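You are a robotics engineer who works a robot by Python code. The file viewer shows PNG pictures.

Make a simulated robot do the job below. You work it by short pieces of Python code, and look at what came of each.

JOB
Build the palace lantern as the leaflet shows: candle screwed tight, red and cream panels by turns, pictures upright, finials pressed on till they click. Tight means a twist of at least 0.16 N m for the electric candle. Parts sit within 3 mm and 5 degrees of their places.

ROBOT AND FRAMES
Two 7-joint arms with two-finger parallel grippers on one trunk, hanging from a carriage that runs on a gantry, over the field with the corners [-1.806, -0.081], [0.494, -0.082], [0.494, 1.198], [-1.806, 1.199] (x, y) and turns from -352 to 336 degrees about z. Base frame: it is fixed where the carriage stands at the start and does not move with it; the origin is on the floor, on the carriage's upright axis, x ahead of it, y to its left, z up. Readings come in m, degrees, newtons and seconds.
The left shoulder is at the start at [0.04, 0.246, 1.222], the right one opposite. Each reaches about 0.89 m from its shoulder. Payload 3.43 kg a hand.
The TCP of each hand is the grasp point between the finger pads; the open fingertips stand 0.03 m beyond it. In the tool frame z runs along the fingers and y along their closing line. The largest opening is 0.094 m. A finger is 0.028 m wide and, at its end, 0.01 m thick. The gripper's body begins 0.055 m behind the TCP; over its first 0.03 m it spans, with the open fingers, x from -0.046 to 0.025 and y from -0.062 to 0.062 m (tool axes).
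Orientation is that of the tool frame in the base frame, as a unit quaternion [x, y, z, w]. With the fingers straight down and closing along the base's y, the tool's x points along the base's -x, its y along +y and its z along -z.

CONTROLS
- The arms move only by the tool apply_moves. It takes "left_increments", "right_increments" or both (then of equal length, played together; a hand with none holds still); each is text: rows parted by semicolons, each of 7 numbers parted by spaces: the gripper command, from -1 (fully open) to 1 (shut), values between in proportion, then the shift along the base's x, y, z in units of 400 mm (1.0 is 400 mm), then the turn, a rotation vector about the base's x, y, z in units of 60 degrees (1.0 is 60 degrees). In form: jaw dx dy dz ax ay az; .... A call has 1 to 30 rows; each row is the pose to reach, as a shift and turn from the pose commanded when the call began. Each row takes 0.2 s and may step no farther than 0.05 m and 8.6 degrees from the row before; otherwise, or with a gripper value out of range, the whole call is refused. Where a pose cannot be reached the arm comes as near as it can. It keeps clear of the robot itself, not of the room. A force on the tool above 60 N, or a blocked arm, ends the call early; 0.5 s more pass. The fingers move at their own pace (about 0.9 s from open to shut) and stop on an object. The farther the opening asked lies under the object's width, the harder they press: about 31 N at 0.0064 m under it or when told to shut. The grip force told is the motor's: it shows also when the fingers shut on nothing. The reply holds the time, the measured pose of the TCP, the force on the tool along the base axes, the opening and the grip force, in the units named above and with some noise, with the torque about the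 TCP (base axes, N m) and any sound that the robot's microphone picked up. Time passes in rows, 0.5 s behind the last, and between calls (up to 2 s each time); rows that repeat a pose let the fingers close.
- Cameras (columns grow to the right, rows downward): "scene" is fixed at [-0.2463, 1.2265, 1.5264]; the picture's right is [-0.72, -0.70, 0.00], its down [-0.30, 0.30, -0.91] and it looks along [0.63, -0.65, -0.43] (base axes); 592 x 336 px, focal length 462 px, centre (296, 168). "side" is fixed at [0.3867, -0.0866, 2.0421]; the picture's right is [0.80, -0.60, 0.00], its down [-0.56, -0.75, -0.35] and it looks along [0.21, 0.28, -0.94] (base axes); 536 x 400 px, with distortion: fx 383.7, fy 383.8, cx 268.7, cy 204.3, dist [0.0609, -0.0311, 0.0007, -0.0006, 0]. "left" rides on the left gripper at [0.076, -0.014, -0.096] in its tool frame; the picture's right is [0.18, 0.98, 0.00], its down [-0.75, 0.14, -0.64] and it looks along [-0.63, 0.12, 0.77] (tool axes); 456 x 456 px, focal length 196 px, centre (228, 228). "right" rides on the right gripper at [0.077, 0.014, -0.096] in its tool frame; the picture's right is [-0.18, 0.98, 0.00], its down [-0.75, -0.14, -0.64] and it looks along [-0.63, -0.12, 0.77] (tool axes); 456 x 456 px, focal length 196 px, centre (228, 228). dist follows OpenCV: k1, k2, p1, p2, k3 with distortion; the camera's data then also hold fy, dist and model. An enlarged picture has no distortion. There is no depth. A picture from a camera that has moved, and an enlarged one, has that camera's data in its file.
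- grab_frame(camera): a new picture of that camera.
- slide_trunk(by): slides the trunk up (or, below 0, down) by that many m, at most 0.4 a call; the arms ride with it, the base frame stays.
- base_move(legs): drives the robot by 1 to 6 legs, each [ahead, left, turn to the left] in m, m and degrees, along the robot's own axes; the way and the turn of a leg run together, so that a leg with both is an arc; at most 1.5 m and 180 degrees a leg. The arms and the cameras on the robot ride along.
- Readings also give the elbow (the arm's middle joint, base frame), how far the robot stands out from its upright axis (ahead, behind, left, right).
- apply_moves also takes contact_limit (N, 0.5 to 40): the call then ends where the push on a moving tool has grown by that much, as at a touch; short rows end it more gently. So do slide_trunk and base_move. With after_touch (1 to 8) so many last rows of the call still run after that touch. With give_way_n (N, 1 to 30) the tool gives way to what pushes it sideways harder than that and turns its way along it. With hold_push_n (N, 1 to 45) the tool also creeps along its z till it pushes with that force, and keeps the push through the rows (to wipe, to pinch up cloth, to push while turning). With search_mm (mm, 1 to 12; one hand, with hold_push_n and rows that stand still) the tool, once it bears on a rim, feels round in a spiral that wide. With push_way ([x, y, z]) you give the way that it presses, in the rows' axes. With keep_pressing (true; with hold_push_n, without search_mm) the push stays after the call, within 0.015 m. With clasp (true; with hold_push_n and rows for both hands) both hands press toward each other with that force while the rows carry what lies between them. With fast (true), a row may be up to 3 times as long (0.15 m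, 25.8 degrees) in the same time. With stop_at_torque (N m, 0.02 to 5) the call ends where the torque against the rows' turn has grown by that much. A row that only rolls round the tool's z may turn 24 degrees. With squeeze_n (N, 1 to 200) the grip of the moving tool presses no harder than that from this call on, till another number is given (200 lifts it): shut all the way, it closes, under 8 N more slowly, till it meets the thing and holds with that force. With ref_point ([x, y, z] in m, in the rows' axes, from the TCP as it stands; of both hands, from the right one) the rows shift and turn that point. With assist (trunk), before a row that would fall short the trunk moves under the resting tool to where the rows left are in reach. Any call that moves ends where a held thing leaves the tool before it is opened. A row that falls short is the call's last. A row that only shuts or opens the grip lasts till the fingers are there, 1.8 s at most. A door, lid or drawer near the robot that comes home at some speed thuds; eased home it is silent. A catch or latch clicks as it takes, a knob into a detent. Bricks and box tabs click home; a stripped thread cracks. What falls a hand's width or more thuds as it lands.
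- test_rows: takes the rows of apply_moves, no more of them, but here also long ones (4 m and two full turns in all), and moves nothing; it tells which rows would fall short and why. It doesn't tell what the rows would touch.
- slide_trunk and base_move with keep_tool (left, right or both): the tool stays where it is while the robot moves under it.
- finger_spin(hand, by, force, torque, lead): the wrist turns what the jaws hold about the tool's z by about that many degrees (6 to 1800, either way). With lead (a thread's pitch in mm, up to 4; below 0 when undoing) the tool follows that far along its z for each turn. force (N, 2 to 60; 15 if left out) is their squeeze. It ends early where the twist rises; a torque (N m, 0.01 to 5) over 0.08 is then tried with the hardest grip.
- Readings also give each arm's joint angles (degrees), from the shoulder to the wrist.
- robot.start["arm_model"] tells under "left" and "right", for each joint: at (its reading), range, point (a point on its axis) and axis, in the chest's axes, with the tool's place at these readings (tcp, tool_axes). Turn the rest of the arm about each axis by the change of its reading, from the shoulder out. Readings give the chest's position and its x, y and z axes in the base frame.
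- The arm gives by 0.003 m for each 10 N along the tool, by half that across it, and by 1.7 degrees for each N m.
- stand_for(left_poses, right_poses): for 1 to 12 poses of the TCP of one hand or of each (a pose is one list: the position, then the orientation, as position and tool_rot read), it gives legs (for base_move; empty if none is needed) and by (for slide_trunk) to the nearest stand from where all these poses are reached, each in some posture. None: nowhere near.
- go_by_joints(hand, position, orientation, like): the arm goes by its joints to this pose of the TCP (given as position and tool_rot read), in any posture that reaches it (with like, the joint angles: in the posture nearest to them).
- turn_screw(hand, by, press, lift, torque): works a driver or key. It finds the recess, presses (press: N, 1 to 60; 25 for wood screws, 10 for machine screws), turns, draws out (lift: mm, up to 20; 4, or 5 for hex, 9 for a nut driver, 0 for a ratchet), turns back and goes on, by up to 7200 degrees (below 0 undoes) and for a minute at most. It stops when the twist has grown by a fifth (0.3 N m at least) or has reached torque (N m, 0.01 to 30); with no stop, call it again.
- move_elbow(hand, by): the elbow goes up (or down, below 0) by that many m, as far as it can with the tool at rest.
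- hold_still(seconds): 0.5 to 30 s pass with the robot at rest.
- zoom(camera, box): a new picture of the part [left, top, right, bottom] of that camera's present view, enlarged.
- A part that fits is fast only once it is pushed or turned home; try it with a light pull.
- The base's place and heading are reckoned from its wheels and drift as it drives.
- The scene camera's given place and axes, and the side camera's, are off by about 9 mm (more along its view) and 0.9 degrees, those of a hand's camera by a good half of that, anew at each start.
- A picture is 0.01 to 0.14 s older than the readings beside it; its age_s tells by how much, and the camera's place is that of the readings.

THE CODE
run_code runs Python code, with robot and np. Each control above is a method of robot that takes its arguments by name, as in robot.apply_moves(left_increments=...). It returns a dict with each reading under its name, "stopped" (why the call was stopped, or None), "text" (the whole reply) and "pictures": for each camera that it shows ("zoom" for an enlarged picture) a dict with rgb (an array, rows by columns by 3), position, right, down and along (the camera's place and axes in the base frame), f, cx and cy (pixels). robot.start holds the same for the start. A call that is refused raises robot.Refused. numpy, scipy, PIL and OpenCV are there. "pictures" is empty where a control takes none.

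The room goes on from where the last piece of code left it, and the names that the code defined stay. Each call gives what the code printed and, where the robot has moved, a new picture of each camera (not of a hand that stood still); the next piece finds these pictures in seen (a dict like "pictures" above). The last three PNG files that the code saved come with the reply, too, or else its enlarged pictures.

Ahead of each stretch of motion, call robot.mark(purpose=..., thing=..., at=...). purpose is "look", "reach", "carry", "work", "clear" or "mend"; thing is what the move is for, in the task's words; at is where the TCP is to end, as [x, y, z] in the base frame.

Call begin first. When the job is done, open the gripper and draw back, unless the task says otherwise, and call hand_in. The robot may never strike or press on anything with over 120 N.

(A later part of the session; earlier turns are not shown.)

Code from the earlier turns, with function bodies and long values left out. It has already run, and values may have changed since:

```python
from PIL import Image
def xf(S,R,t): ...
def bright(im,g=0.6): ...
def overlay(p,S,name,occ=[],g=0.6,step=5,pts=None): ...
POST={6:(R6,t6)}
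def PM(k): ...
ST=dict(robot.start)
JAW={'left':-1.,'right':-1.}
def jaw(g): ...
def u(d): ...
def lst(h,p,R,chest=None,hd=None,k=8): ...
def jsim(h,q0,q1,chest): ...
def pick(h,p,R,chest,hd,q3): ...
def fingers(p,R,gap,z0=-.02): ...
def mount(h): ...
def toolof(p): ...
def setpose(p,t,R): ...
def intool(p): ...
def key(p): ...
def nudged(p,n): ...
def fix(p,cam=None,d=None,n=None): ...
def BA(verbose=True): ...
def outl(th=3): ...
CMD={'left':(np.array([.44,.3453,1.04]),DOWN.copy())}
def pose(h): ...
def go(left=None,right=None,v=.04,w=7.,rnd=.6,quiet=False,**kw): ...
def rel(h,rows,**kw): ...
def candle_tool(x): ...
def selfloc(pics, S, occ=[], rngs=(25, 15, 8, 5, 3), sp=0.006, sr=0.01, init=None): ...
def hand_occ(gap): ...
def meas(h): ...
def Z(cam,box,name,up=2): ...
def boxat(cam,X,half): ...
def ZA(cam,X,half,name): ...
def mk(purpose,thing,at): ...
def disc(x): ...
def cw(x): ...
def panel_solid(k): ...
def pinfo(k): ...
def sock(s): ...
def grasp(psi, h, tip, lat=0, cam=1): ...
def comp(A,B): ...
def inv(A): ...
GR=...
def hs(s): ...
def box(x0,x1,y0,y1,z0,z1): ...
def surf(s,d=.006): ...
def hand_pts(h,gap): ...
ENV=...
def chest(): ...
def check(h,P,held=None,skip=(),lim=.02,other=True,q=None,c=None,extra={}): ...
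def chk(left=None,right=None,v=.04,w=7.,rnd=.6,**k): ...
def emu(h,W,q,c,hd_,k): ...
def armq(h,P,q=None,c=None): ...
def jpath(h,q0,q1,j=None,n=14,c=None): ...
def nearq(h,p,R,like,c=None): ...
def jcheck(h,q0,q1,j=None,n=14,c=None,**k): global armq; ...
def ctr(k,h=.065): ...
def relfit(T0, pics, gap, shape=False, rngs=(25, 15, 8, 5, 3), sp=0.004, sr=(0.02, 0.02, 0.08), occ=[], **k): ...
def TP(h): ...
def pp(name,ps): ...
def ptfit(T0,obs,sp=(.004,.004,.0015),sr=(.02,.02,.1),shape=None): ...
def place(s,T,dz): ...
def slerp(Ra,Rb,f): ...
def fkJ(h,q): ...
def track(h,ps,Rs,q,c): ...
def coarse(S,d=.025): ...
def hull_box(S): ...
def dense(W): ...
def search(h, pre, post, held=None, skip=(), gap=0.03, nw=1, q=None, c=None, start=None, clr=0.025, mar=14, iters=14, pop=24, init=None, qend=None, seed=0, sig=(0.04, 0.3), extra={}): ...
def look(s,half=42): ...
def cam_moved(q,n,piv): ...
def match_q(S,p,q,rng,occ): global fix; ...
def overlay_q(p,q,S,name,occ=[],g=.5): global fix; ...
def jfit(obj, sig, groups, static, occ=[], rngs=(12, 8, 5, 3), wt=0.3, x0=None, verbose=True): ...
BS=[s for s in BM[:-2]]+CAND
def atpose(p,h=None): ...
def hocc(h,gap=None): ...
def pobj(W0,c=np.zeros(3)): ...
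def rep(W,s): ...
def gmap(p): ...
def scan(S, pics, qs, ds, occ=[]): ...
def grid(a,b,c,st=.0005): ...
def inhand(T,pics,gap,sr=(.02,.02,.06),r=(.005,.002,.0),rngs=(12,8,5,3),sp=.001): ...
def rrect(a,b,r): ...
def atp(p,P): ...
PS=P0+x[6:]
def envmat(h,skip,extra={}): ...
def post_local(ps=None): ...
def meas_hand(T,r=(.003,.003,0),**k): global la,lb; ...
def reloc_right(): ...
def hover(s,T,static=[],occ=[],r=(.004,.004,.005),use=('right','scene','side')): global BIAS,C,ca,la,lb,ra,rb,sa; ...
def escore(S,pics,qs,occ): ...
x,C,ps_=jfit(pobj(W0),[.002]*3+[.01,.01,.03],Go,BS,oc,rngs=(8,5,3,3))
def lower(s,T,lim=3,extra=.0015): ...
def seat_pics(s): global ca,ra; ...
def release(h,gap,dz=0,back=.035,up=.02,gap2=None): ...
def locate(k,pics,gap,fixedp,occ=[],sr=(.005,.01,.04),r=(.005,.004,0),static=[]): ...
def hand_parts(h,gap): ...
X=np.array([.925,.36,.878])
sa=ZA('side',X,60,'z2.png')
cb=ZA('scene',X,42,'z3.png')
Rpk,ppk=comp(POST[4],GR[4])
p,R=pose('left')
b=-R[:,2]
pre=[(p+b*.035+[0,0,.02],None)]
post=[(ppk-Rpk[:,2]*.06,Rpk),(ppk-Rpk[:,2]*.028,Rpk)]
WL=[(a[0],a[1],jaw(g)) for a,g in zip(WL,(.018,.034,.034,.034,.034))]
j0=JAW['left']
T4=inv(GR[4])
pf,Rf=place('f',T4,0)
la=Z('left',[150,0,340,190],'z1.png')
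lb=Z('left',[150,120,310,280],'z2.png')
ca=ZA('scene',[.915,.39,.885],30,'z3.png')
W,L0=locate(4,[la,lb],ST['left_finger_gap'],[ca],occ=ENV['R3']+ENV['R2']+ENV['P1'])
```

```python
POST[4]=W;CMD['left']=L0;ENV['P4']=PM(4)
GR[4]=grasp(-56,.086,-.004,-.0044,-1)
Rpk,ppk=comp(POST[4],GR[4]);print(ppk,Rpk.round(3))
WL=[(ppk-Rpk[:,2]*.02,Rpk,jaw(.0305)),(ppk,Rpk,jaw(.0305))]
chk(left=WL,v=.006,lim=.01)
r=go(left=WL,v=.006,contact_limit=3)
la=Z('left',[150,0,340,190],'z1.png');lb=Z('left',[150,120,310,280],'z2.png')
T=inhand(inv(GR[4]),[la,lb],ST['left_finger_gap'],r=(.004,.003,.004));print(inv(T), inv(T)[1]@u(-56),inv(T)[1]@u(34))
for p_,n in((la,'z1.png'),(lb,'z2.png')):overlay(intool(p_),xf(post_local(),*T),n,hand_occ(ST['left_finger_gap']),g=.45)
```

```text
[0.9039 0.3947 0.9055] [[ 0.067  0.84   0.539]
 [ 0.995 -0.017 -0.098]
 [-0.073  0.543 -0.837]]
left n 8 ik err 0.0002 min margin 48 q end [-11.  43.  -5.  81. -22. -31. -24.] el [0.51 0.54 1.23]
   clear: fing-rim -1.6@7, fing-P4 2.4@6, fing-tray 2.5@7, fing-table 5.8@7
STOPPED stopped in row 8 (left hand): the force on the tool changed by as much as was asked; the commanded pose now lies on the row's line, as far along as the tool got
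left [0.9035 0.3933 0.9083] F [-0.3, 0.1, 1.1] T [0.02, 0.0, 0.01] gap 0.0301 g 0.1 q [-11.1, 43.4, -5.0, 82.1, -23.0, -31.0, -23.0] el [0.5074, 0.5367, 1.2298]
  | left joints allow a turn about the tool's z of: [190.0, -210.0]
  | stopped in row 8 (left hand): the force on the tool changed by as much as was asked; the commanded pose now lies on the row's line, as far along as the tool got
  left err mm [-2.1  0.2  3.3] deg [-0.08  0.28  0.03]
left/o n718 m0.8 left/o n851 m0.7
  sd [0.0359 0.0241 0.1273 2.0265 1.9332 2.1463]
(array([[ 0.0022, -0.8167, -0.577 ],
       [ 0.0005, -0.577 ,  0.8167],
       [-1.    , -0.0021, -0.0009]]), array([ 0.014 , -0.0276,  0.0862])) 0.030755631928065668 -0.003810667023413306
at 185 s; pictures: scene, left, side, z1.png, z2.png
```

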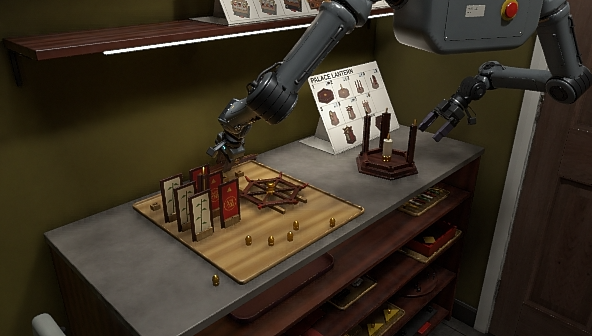

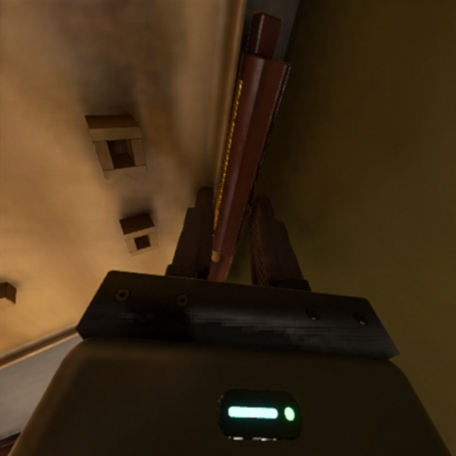

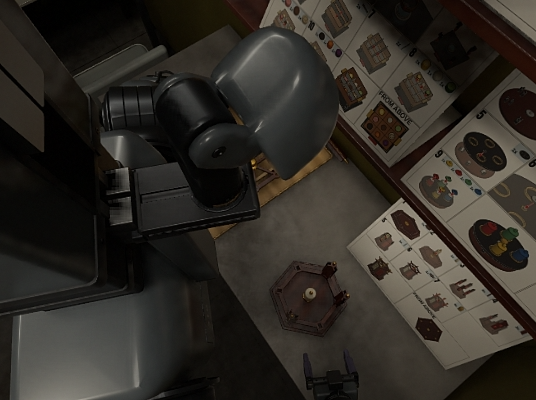

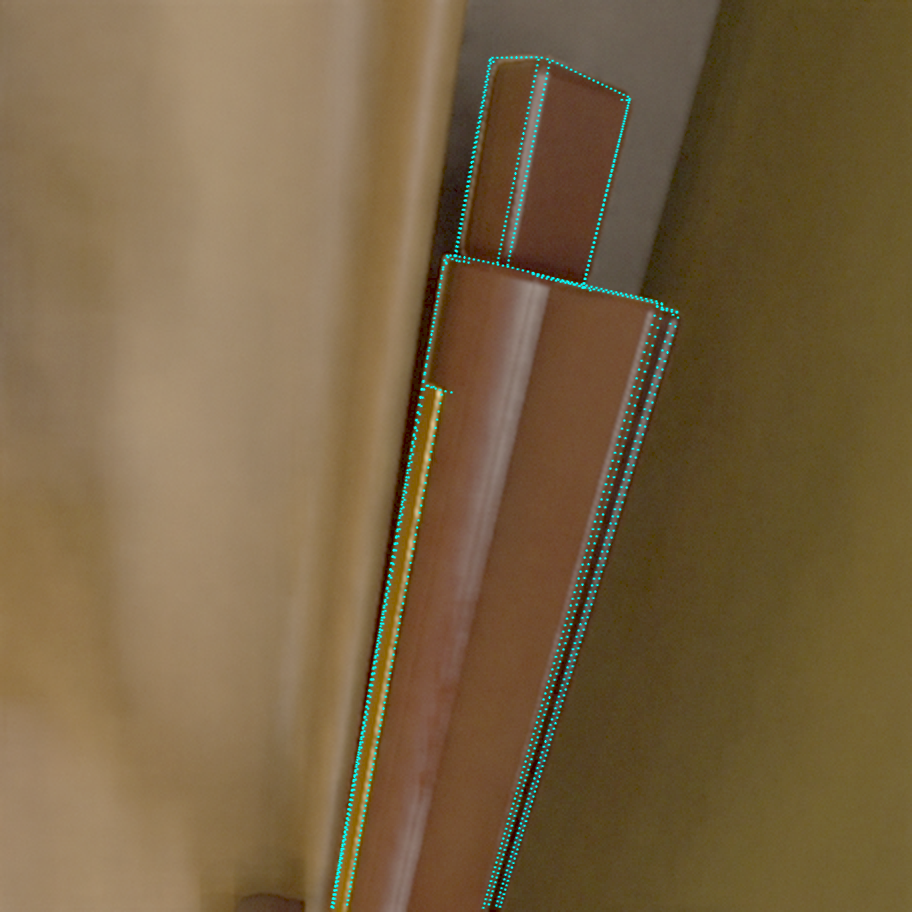

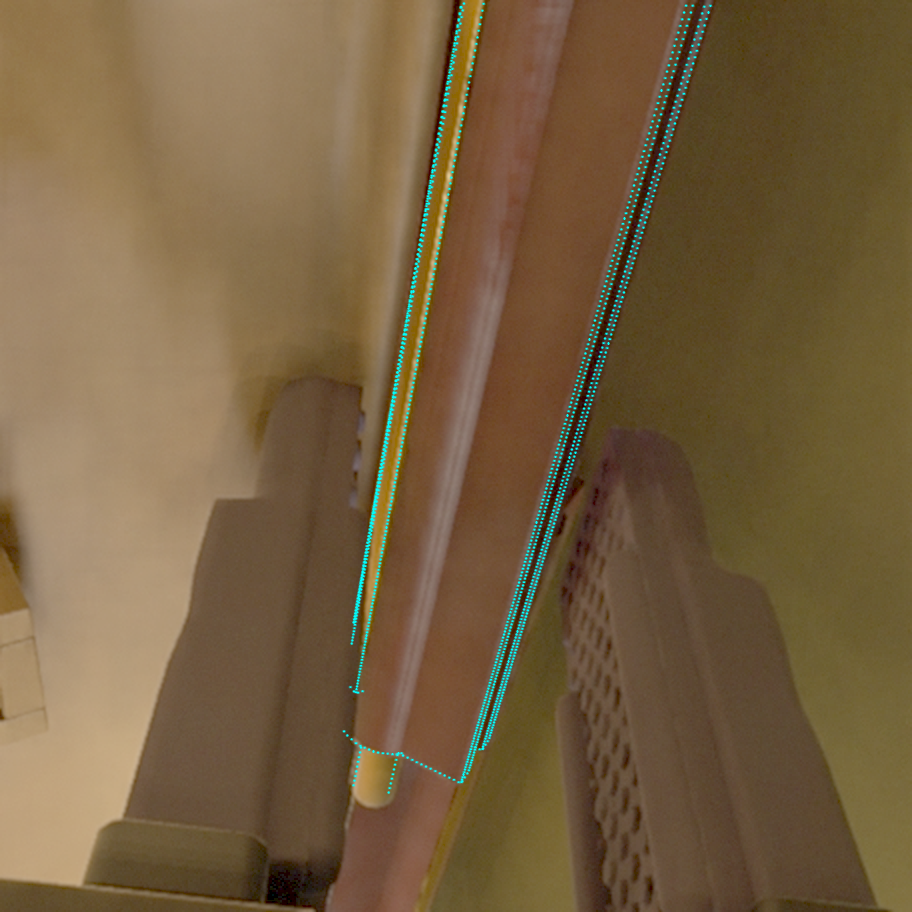

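```python
CMD['left']=meas('left');W=comp(TP('left'),T);POST[4]=W;ENV['P4']=PM(4)
Ga=grasp(-63,.0865,.0008,-.0056,-1);GR[4]=grasp(-63,.0865,-.0035,-.0056,-1)
WL=[comp(W,Ga)[::-1],comp(W,GR[4])[::-1]]
chk(left=WL,v=.003,w=4,lim=.02)
r=go(left=WL,v=.003,w=4,contact_limit=3)
la=Z('left',[150,0,340,190],'z1.png');lb=Z('left',[150,120,310,280],'z2.png')
T=inhand(inv(GR[4]),[la,lb],ST['left_finger_gap'],r=(.003,.003,.004));print(inv(T), inv(T)[1]@u(-63),inv(T)[1]@u(27))
for p_,n in((la,'z1.png'),(lb,'z2.png')):overlay(intool(p_),xf(post_local(),*T),n,hand_occ(ST['left_finger_gap']),g=.45)
```

```text
left n 6 ik err 0.0002 min margin 47 q end [ -4.  43.  -5.  76. -37. -34. -19.] el [0.54 0.53 1.23]
   clear: fing-rim 0.2@5, fing-P4 1.5@3, fing-tray 5.1@5, fing-wall 7.4@5, body-wall 7.7@5, fing-table 8.4@5, fing-P5 8.8@5, fing-holders 14.5@0
STOPPED stopped in row 6 (left hand): the force on the tool changed by as much as was asked; the commanded pose now lies on the row's line, as far along as the tool got
left [0.9094 0.3927 0.9093] F [-0.8, 0.8, 0.1] T [0.04, 0.02, -0.03] gap 0.0301 g 0.3 q [-4.0, 43.7, -4.5, 77.0, -37.7, -33.9, -18.5] el [0.5359, 0.5279, 1.2345]
  | left joints allow a turn about the tool's z of: [190.0, -360.0]
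  | stopped in row 6 (left hand): the force on the tool changed by as much as was asked; the commanded pose now lies on the row's line, as far along as the tool got
  left err mm [-1.   0.3  2.8] deg [ 0.03  0.12 -0.24]
left/o n654 m1.1 left/o n668 m0.8
  sd [0.039  0.0355 0.165  2.6417 1.8364 4.103 ]
(array([[ 0.003 , -0.9051, -0.4251],
       [-0.0094, -0.4251,  0.9051],
       [-1.    ,  0.0013, -0.0098]]), array([ 0.0072, -0.0296,  0.0868])) 0.029602538542969934 -0.0070312450252196165
at 187 s; pictures: scene, left, side, z1.png, z2.png
```

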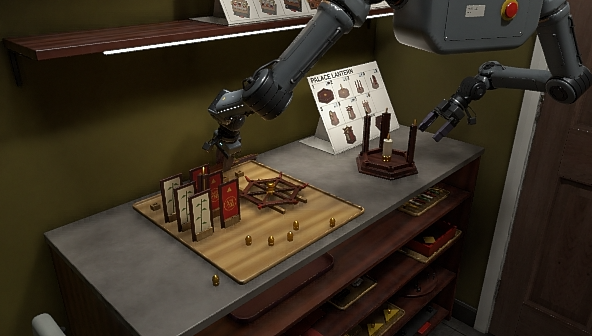

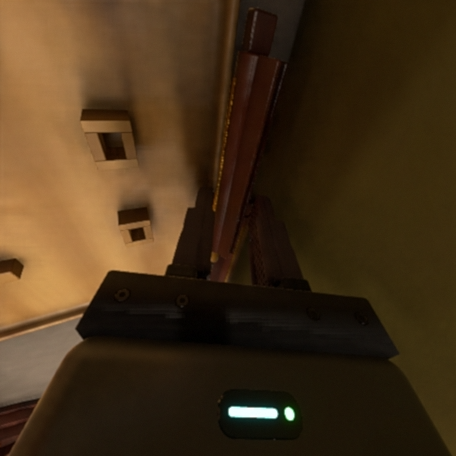

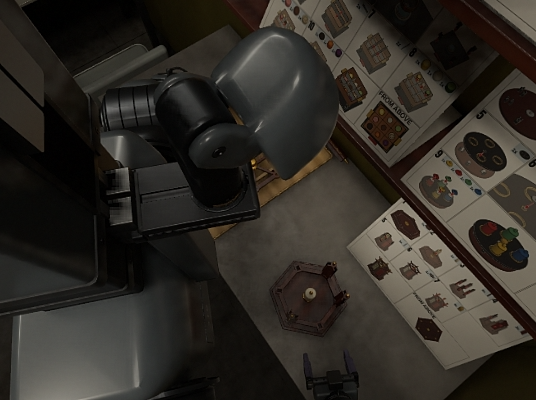

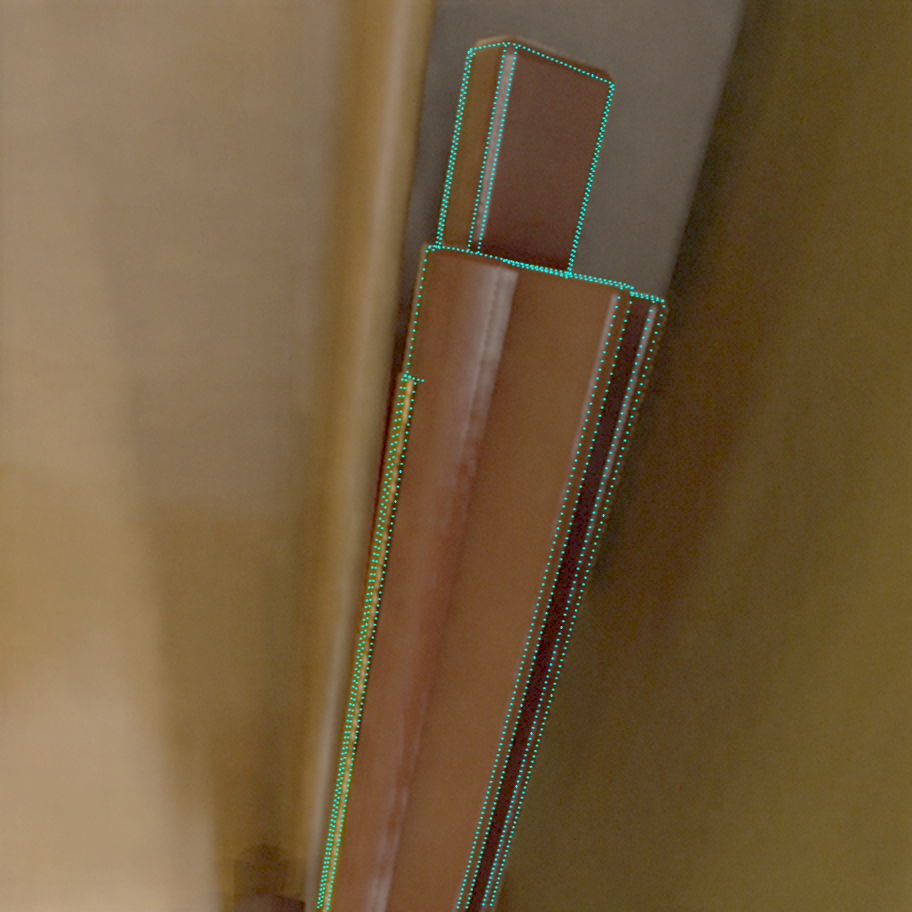

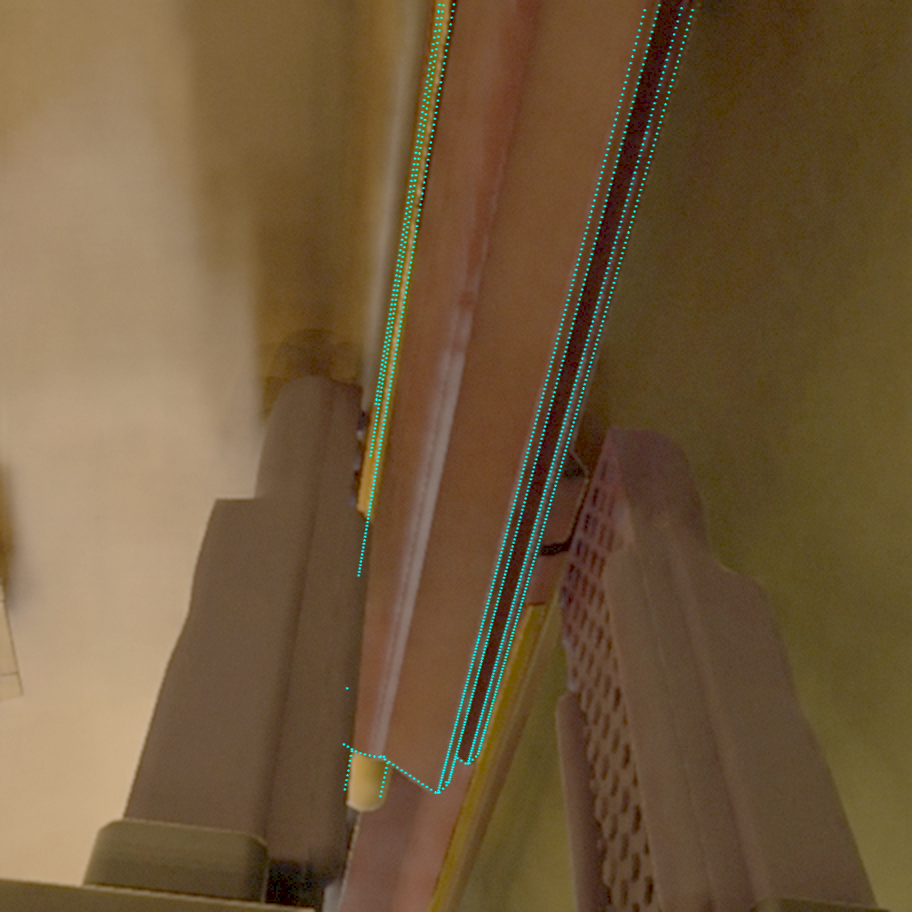

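```python
for dz in(0,-.002,.002):
    T1=(T[0],T[1]+[0,0,dz])
    for i in range(2):T1=inhand(T1,[la,lb],ST['left_finger_gap'],r=(.001,.001,0),sp=.002,rngs=(12,9,6,4,3))
    g=inv(T1);print(g[1],g[1]@-g[0][:,2],g[1]@g[0][:,1],np.degrees(np.arctan2(-g[0][1,2],-g[0][0,2])),g[0][2])
for p_,n in((la,'z1.png'),(lb,'z2.png')):overlay(intool(p_),xf(post_local(),*T1),n,hand_occ(ST['left_finger_gap']),g=.45)
lc=Z('left',[190,165,270,245],'z3.png');Image.fromarray(bright(lc['rgb'],.4)).save('z3.png')
```

```text
left/o n656 m1.1 left/o n678 m1.0
  sd [0.0386 0.0353 0.1666 2.6726 1.7841 3.9053]
left/o n657 m1.2 left/o n674 m1.0
  sd [0.0386 0.036  0.1695 2.694  1.793  3.9592]
[ 0.0071 -0.0296  0.0869] 0.031003230528430764 0.006075415519846387 -65.27525299464018 [-0.9999  0.0011 -0.0132]
left/o n656 m1.2 left/o n675 m1.0
  sd [0.0393 0.0359 0.171  2.7386 1.8397 3.9292]
left/o n657 m1.2 left/o n674 m1.0
  sd [0.0389 0.036  0.1697 2.7024 1.7983 3.9699]
[ 0.0071 -0.0296  0.0869] 0.030954125902258954 0.006089131943168989 -65.23895210344871 [-0.9999  0.0011 -0.0129]
left/o n664 m0.7 left/o n679 m0.5
  sd [0.0371 0.0375 0.1975 3.136  2.1047 4.0152]
left/o n711 m1.0 left/o n686 m0.6
  sd [0.0326 0.0364 0.1989 2.6448 1.7785 4.0906]
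[ 0.0107 -0.0344  0.0855] 0.031606547940469853 0.006000255027982629 -64.85736071526158 [-0.9988  0.0125  0.0471]
at 187 s; pictures: z1.png, z2.png, z3.png
```

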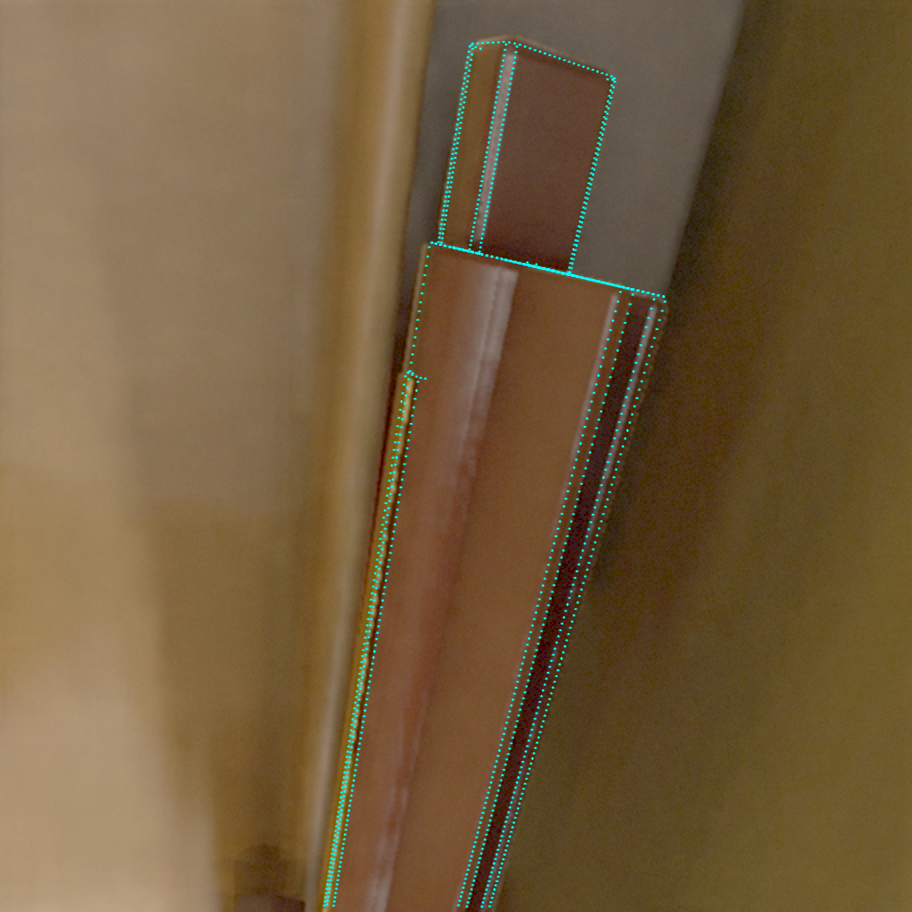

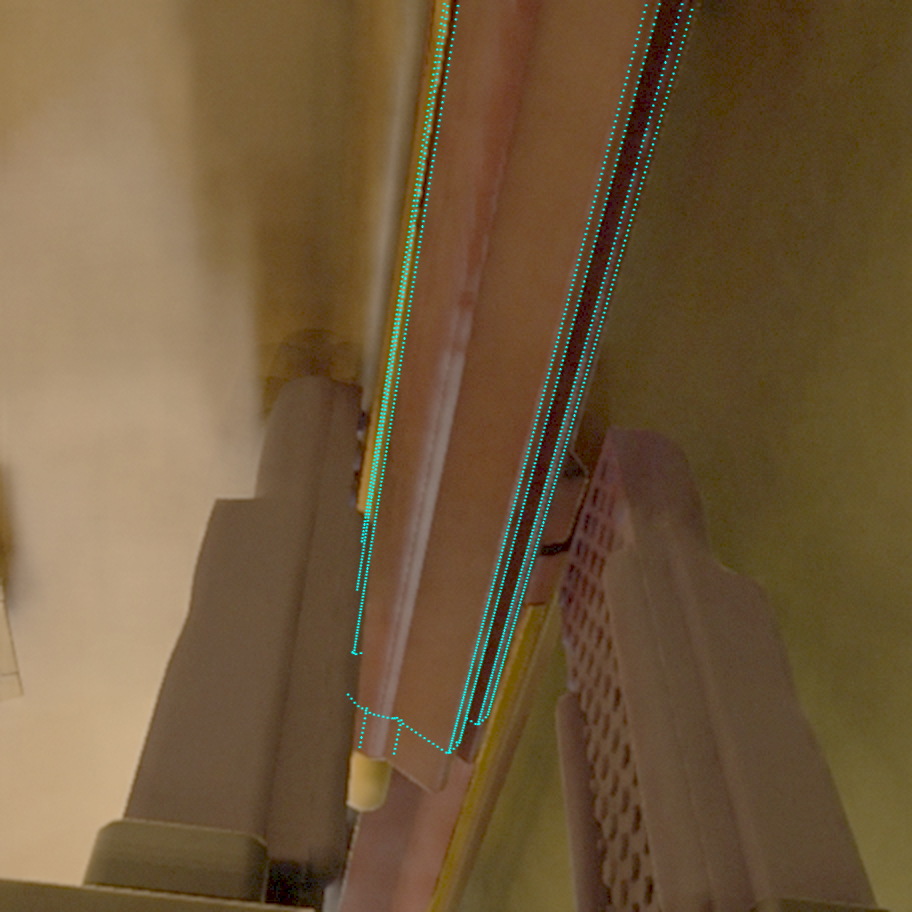

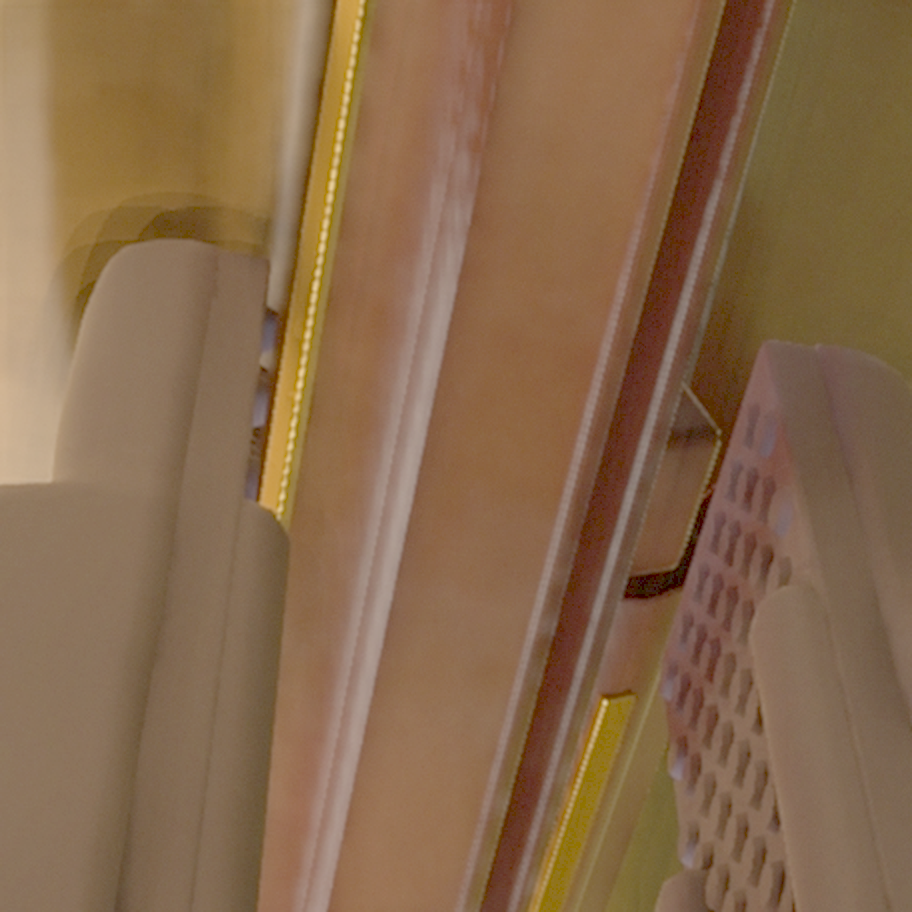

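```python
CMD.pop('left',None)
r=rel('left',[(1,),(1,)],squeeze_n=28)
CMD.pop('left',None)
la=Z('left',[150,0,340,190],'z1.png');lb=Z('left',[150,120,310,280],'z2.png');gap=ST['left_finger_gap']
for psi,tip in((-63,-.002),(-66,-.002),(-60,-.001)):
    T1=inhand(inv(grasp(psi,.0865,tip,-.0043,-1)),[la,lb],gap,r=(.002,.002,.002))
    g=inv(T1);X=T1[1]+T1[0][:,2]*.0865;print('axis in tool',X,np.degrees(np.arctan2(-g[0][1,2],-g[0][0,2])),g[0][2])
    if psi==-63:T=T1
for p_,n in((la,'z1.png'),(lb,'z2.png')):overlay(intool(p_),xf(post_local(),*T),n,hand_occ(gap),g=.45)
```

```text
left [0.9081 0.392  0.9094] F [0.2, -0.2, -0.1] T [0.0, 0.05, 0.04] gap 0.0229 g 31.2 q [-4.2, 43.8, -4.4, 77.1, -37.7, -33.9, -18.5] el [0.5363, 0.5262, 1.2328]
  | left joints allow a turn about the tool's z of: [190.0, -360.0]
left/o n636 m1.0 left/o n577 m0.8
  sd [0.0338 0.0385 0.1529 2.3648 1.7955 4.2959]
axis in tool [-0.0006 -0.0044  0.0291] -63.35004687975628 [-1.      0.0028  0.0032]
left/o n648 m1.2 left/o n577 m0.9
  sd [0.0323 0.0401 0.1572 2.4756 1.7949 4.4048]
axis in tool [-0.0006 -0.0045  0.0289] -63.21161952725425 [-1.      0.0032  0.0055]
left/o n628 m1.2 left/o n580 m0.5
  sd [0.0358 0.039  0.1578 2.4515 1.9932 4.6112]
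axis in tool [-0.0006 -0.0047  0.0292] -61.42228513000264 [-1.      0.0014 -0.0027]
at 187 s; pictures: scene, left, side, z1.png, z2.png
```

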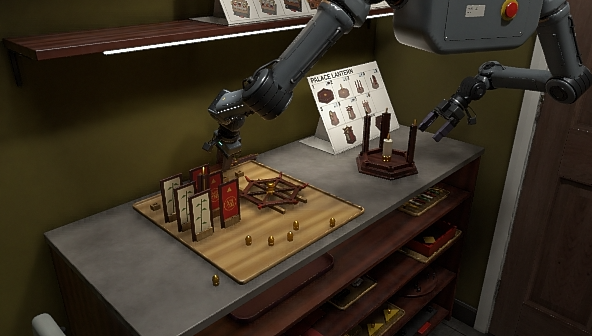

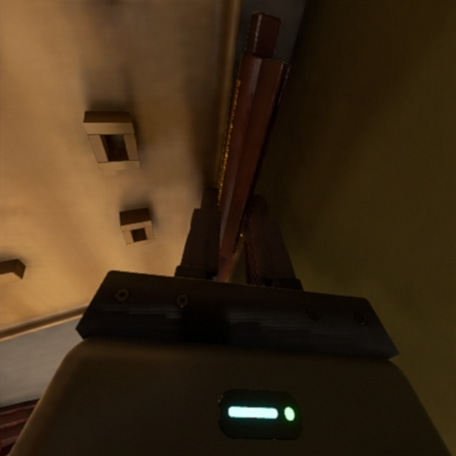

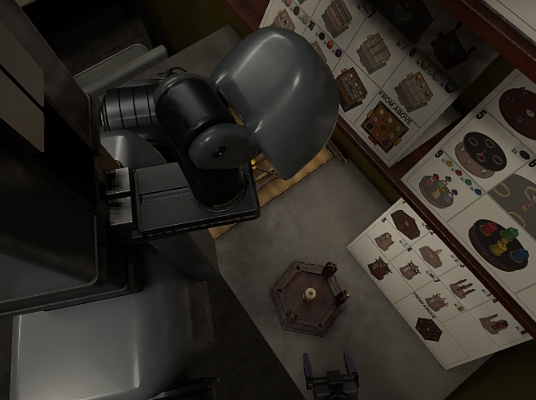

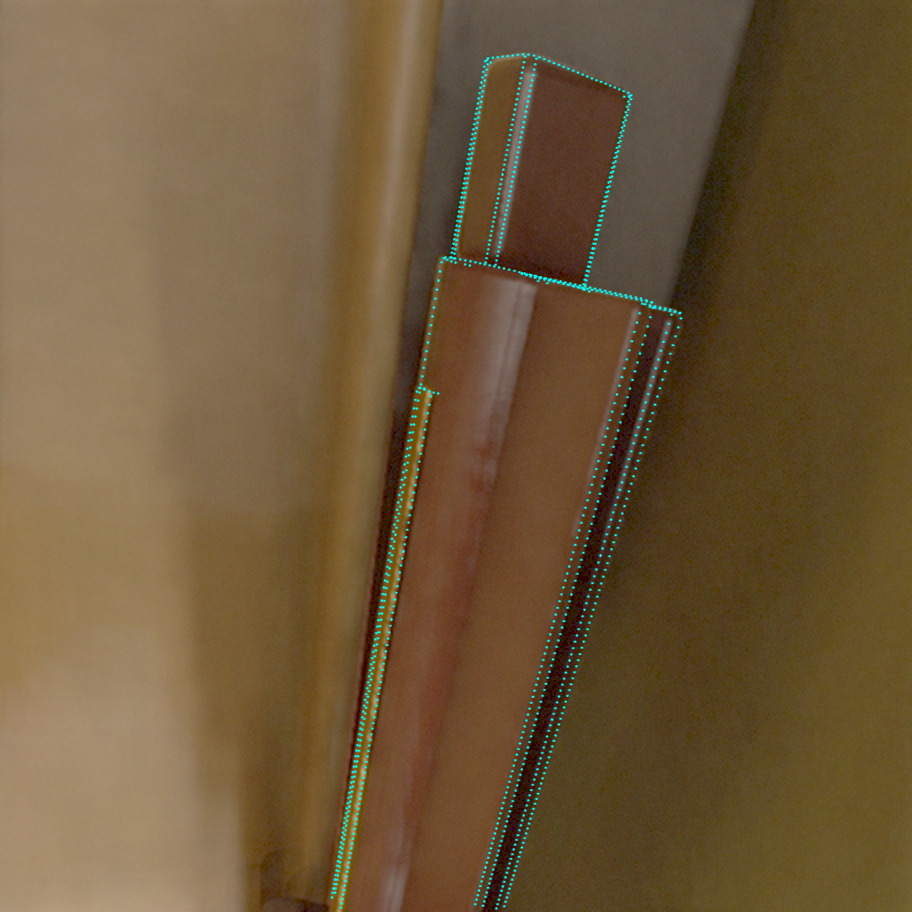

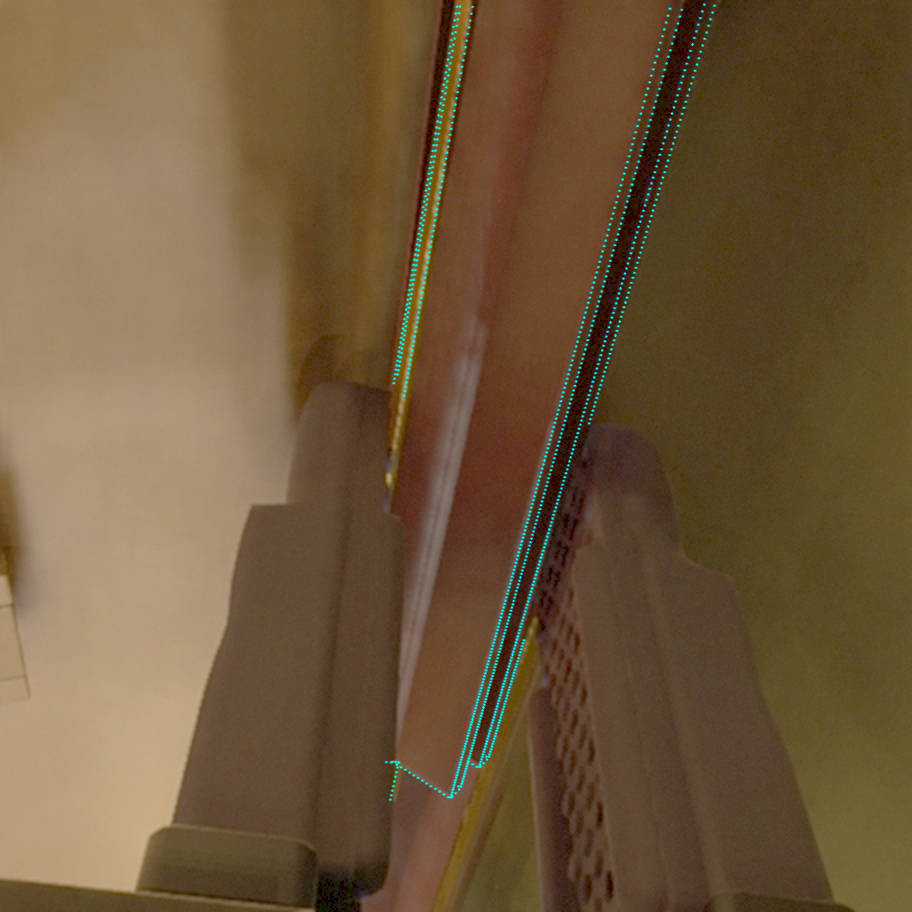

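```python
ENV.pop('P4',None);held=xf(post_local(),*T)
p,R=pose('left');pe,Re=place('f',T,PS[7]+.006)
pre=[(p+[-.002,0,.015],None),(p+[-.008,0,.035],None)]
post=[(pe+[0,0,.025],Re),(pe,Re)]
WL=search('left',pre,post,held=held,gap=.023,nw=2,iters=22,pop=30,sig=(.05,.4),clr=.03)
p0_,R0_=place('f',T,0)
A=chk(left=WL+[(p0_,R0_)],held=held,lim=.03)
mk('carry','post',p0_)
r=go(left=WL[:2],v=.02)
la=Z('left',[150,0,340,190],'z1.png');lb=Z('left',[150,120,310,280],'z2.png');gap=ST['left_finger_gap']
T1=inhand(T,[la,lb],gap,r=(.002,.002,.002));g=inv(T1);X=T1[1]+T1[0][:,2]*.0865;print('axis in tool',X,np.degrees(np.arctan2(-g[0][1,2],-g[0][0,2])),g[0][2])
for p_,n in((la,'z1.png'),(lb,'z2.png')):overlay(intool(p_),xf(post_local(),*T),n,hand_occ(gap),g=.45)
```

```text
cost 26.7 rows 17 len 0.60 clear 31 arm 54 margin 24 err 0.003 [-15.  27. -24.  92. -60.  28. -11.]
left n 20 ik err 0.0000 min margin 24 q end [-13.  26. -26.  86. -60.  29. -14.] el [0.45 0.47 1.17]
   clear: held-base -5.3@19, held-rim 5.5@0, held-tray 9.1@0, body-wall 12.0@0, held-table 12.3@0, held-P5 12.8@0, fing-rim 15.0@0, fing-wall 15.1@0, cam-table 16.5@19, held-wall 21.2@0, fing-P5 22.3@0, fing-tray 22.7@0, fing-holders 24.8@0, fing-table 26.0@0
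left [0.8988 0.3933 0.9432] F [-0.6, 0.4, -0.3] T [-0.03, 0.0, 0.0] gap 0.0229 g 30.9 q [-7.9, 46.2, -0.4, 84.7, -42.8, -36.3, -12.6] el [0.5282, 0.5434, 1.2456]
  | left joints allow a turn about the tool's z of: [190.0, -360.0]
  left err mm [-1.3  1.3 -1.2] deg [ 0.  0. -0.]
left/o n646 m1.0 left/o n571 m1.2
  sd [0.0324 0.0414 0.157  2.4344 1.7891 4.4753]
axis in tool [-0.0005 -0.0045  0.0289] -63.20230878603765 [-1.      0.0003  0.0069]
at 189 s; pictures: scene, left, side, z1.png, z2.png
```

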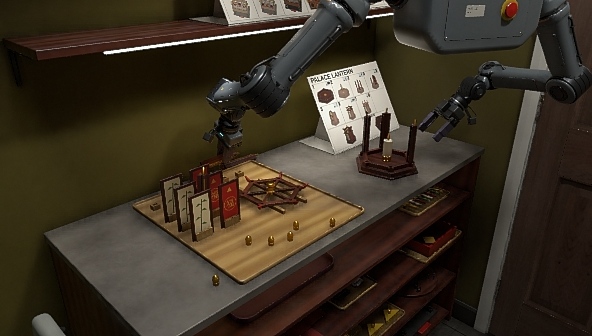

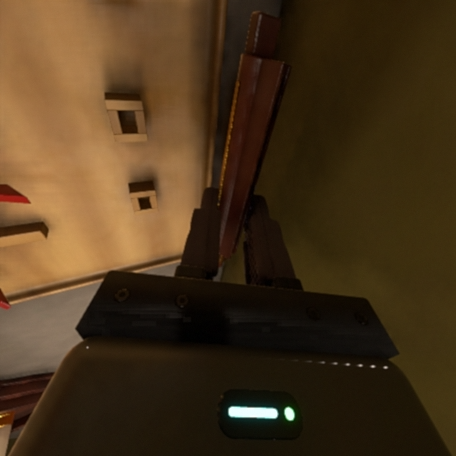

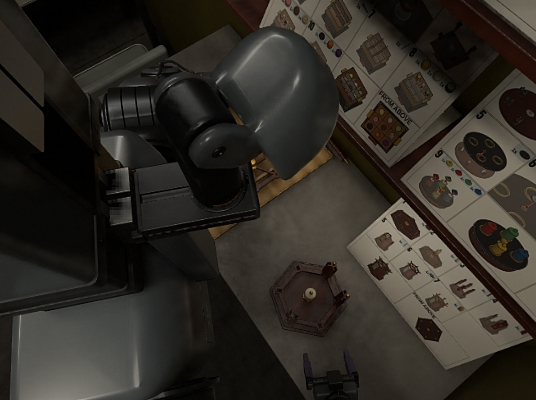

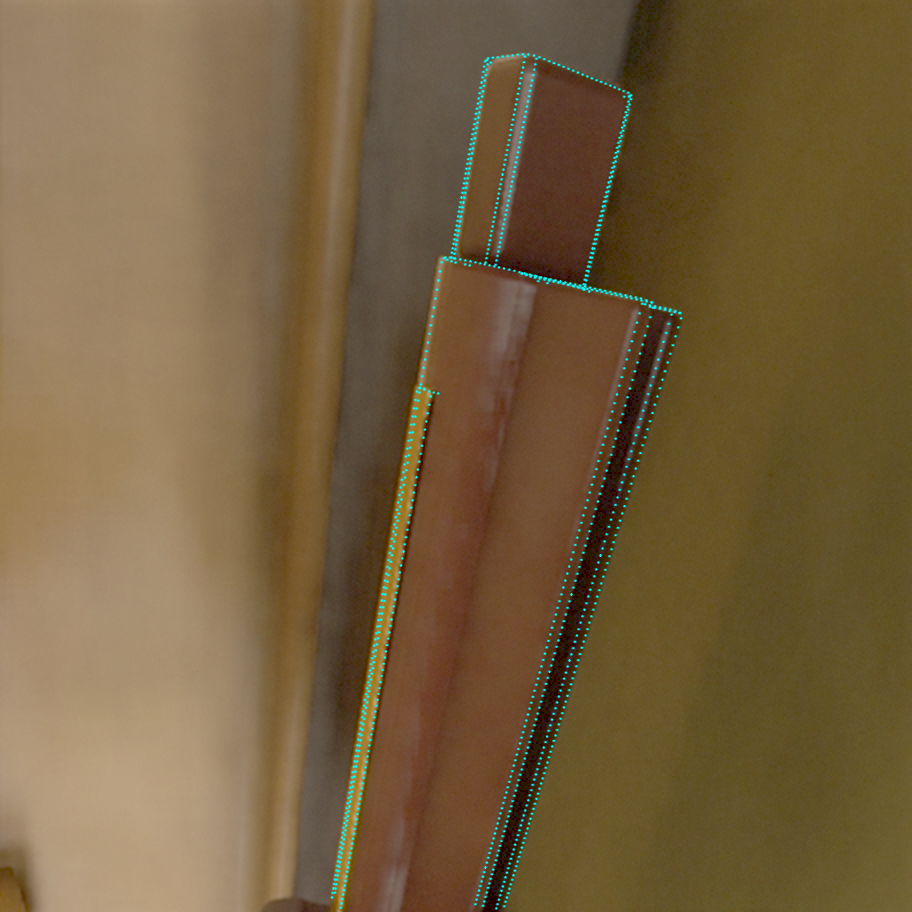

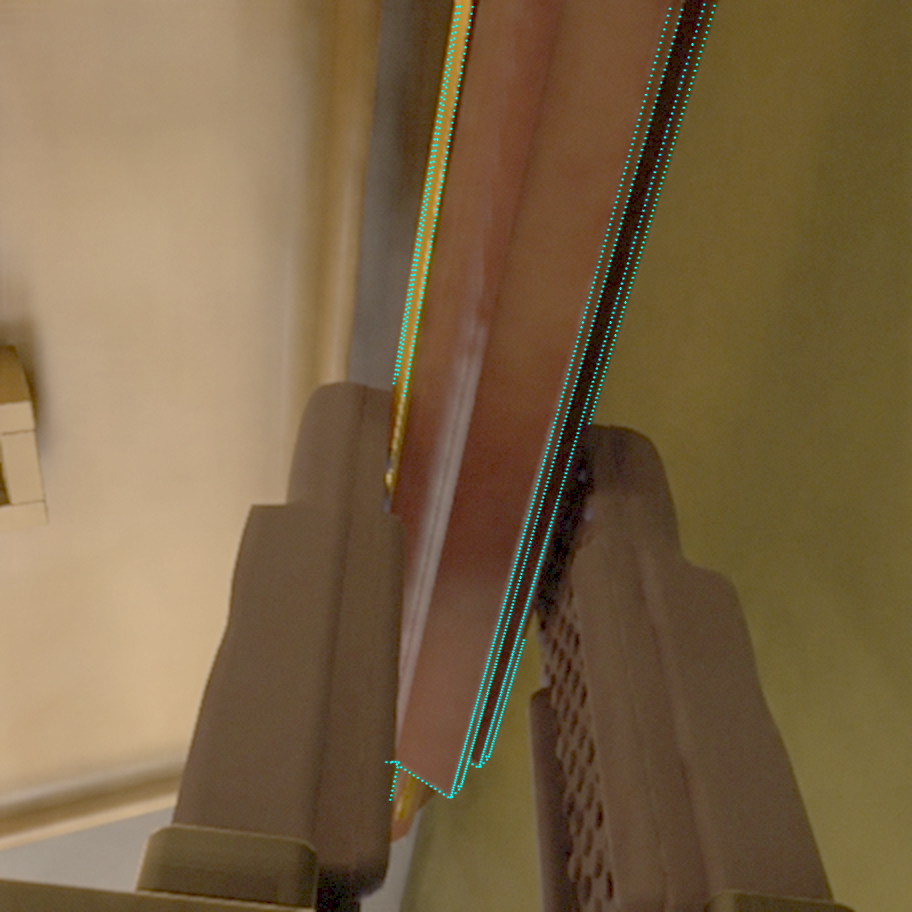

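```python
r=go(left=WL[2:],v=.035)
T=hover('f',T)
overlay_q(sa,C[3][0],xf(post_local(),*comp(TP('left'),T))+BS,'z2.png',hocc('left'),g=.45)
```

```text
left [0.5122 0.0488 1.0018] F [0.6, 0.2, -0.5] T [0.01, 0.03, 0.0] gap 0.0229 g 30.7 q [-15.1, 26.8, -24.0, 91.0, -60.0, 27.6, -11.4] el [0.4405, 0.4685, 1.1749]
  | left joints allow a turn about the tool's z of: [220.0, -190.0]
  left err mm [-1.4  0.5 -1.3] deg [0.23 0.08 0.27]
left/o n695 m1.3 left/o n639 m1.2
  sd [0.0141 0.0337 0.1212 1.2664 0.9682 2.9867]
scan [ 2.5  1.  -3.5]
left scan [-0.5613  0.2024 -1.2016]
left/o n700 m1.6 left/s n450 m1.1 left/o n623 m1.1 left/s n16 m0.7 right/s n475 m1.0 right/s n324 m0.9 scene/o n254 m1.6 scene/s n631 m0.6 side/o n173 m1.4 side/s n715 m0.7
  sd [0.0663 0.1625 0.03   1.2137 0.9462 3.1167]
tenon end vs socket mm [2.7746 4.6834 1.2784] rot deg [ 1.7219 -0.4393 -1.7169]
true-reading [ 3.2702  0.3102 -3.3226] [-0.1     0.1353 -0.1137]
grasp [ 0.0093 -0.027   0.0851]
at 193 s; pictures: scene, left, side, z1.png, z3.png, z2.png
```

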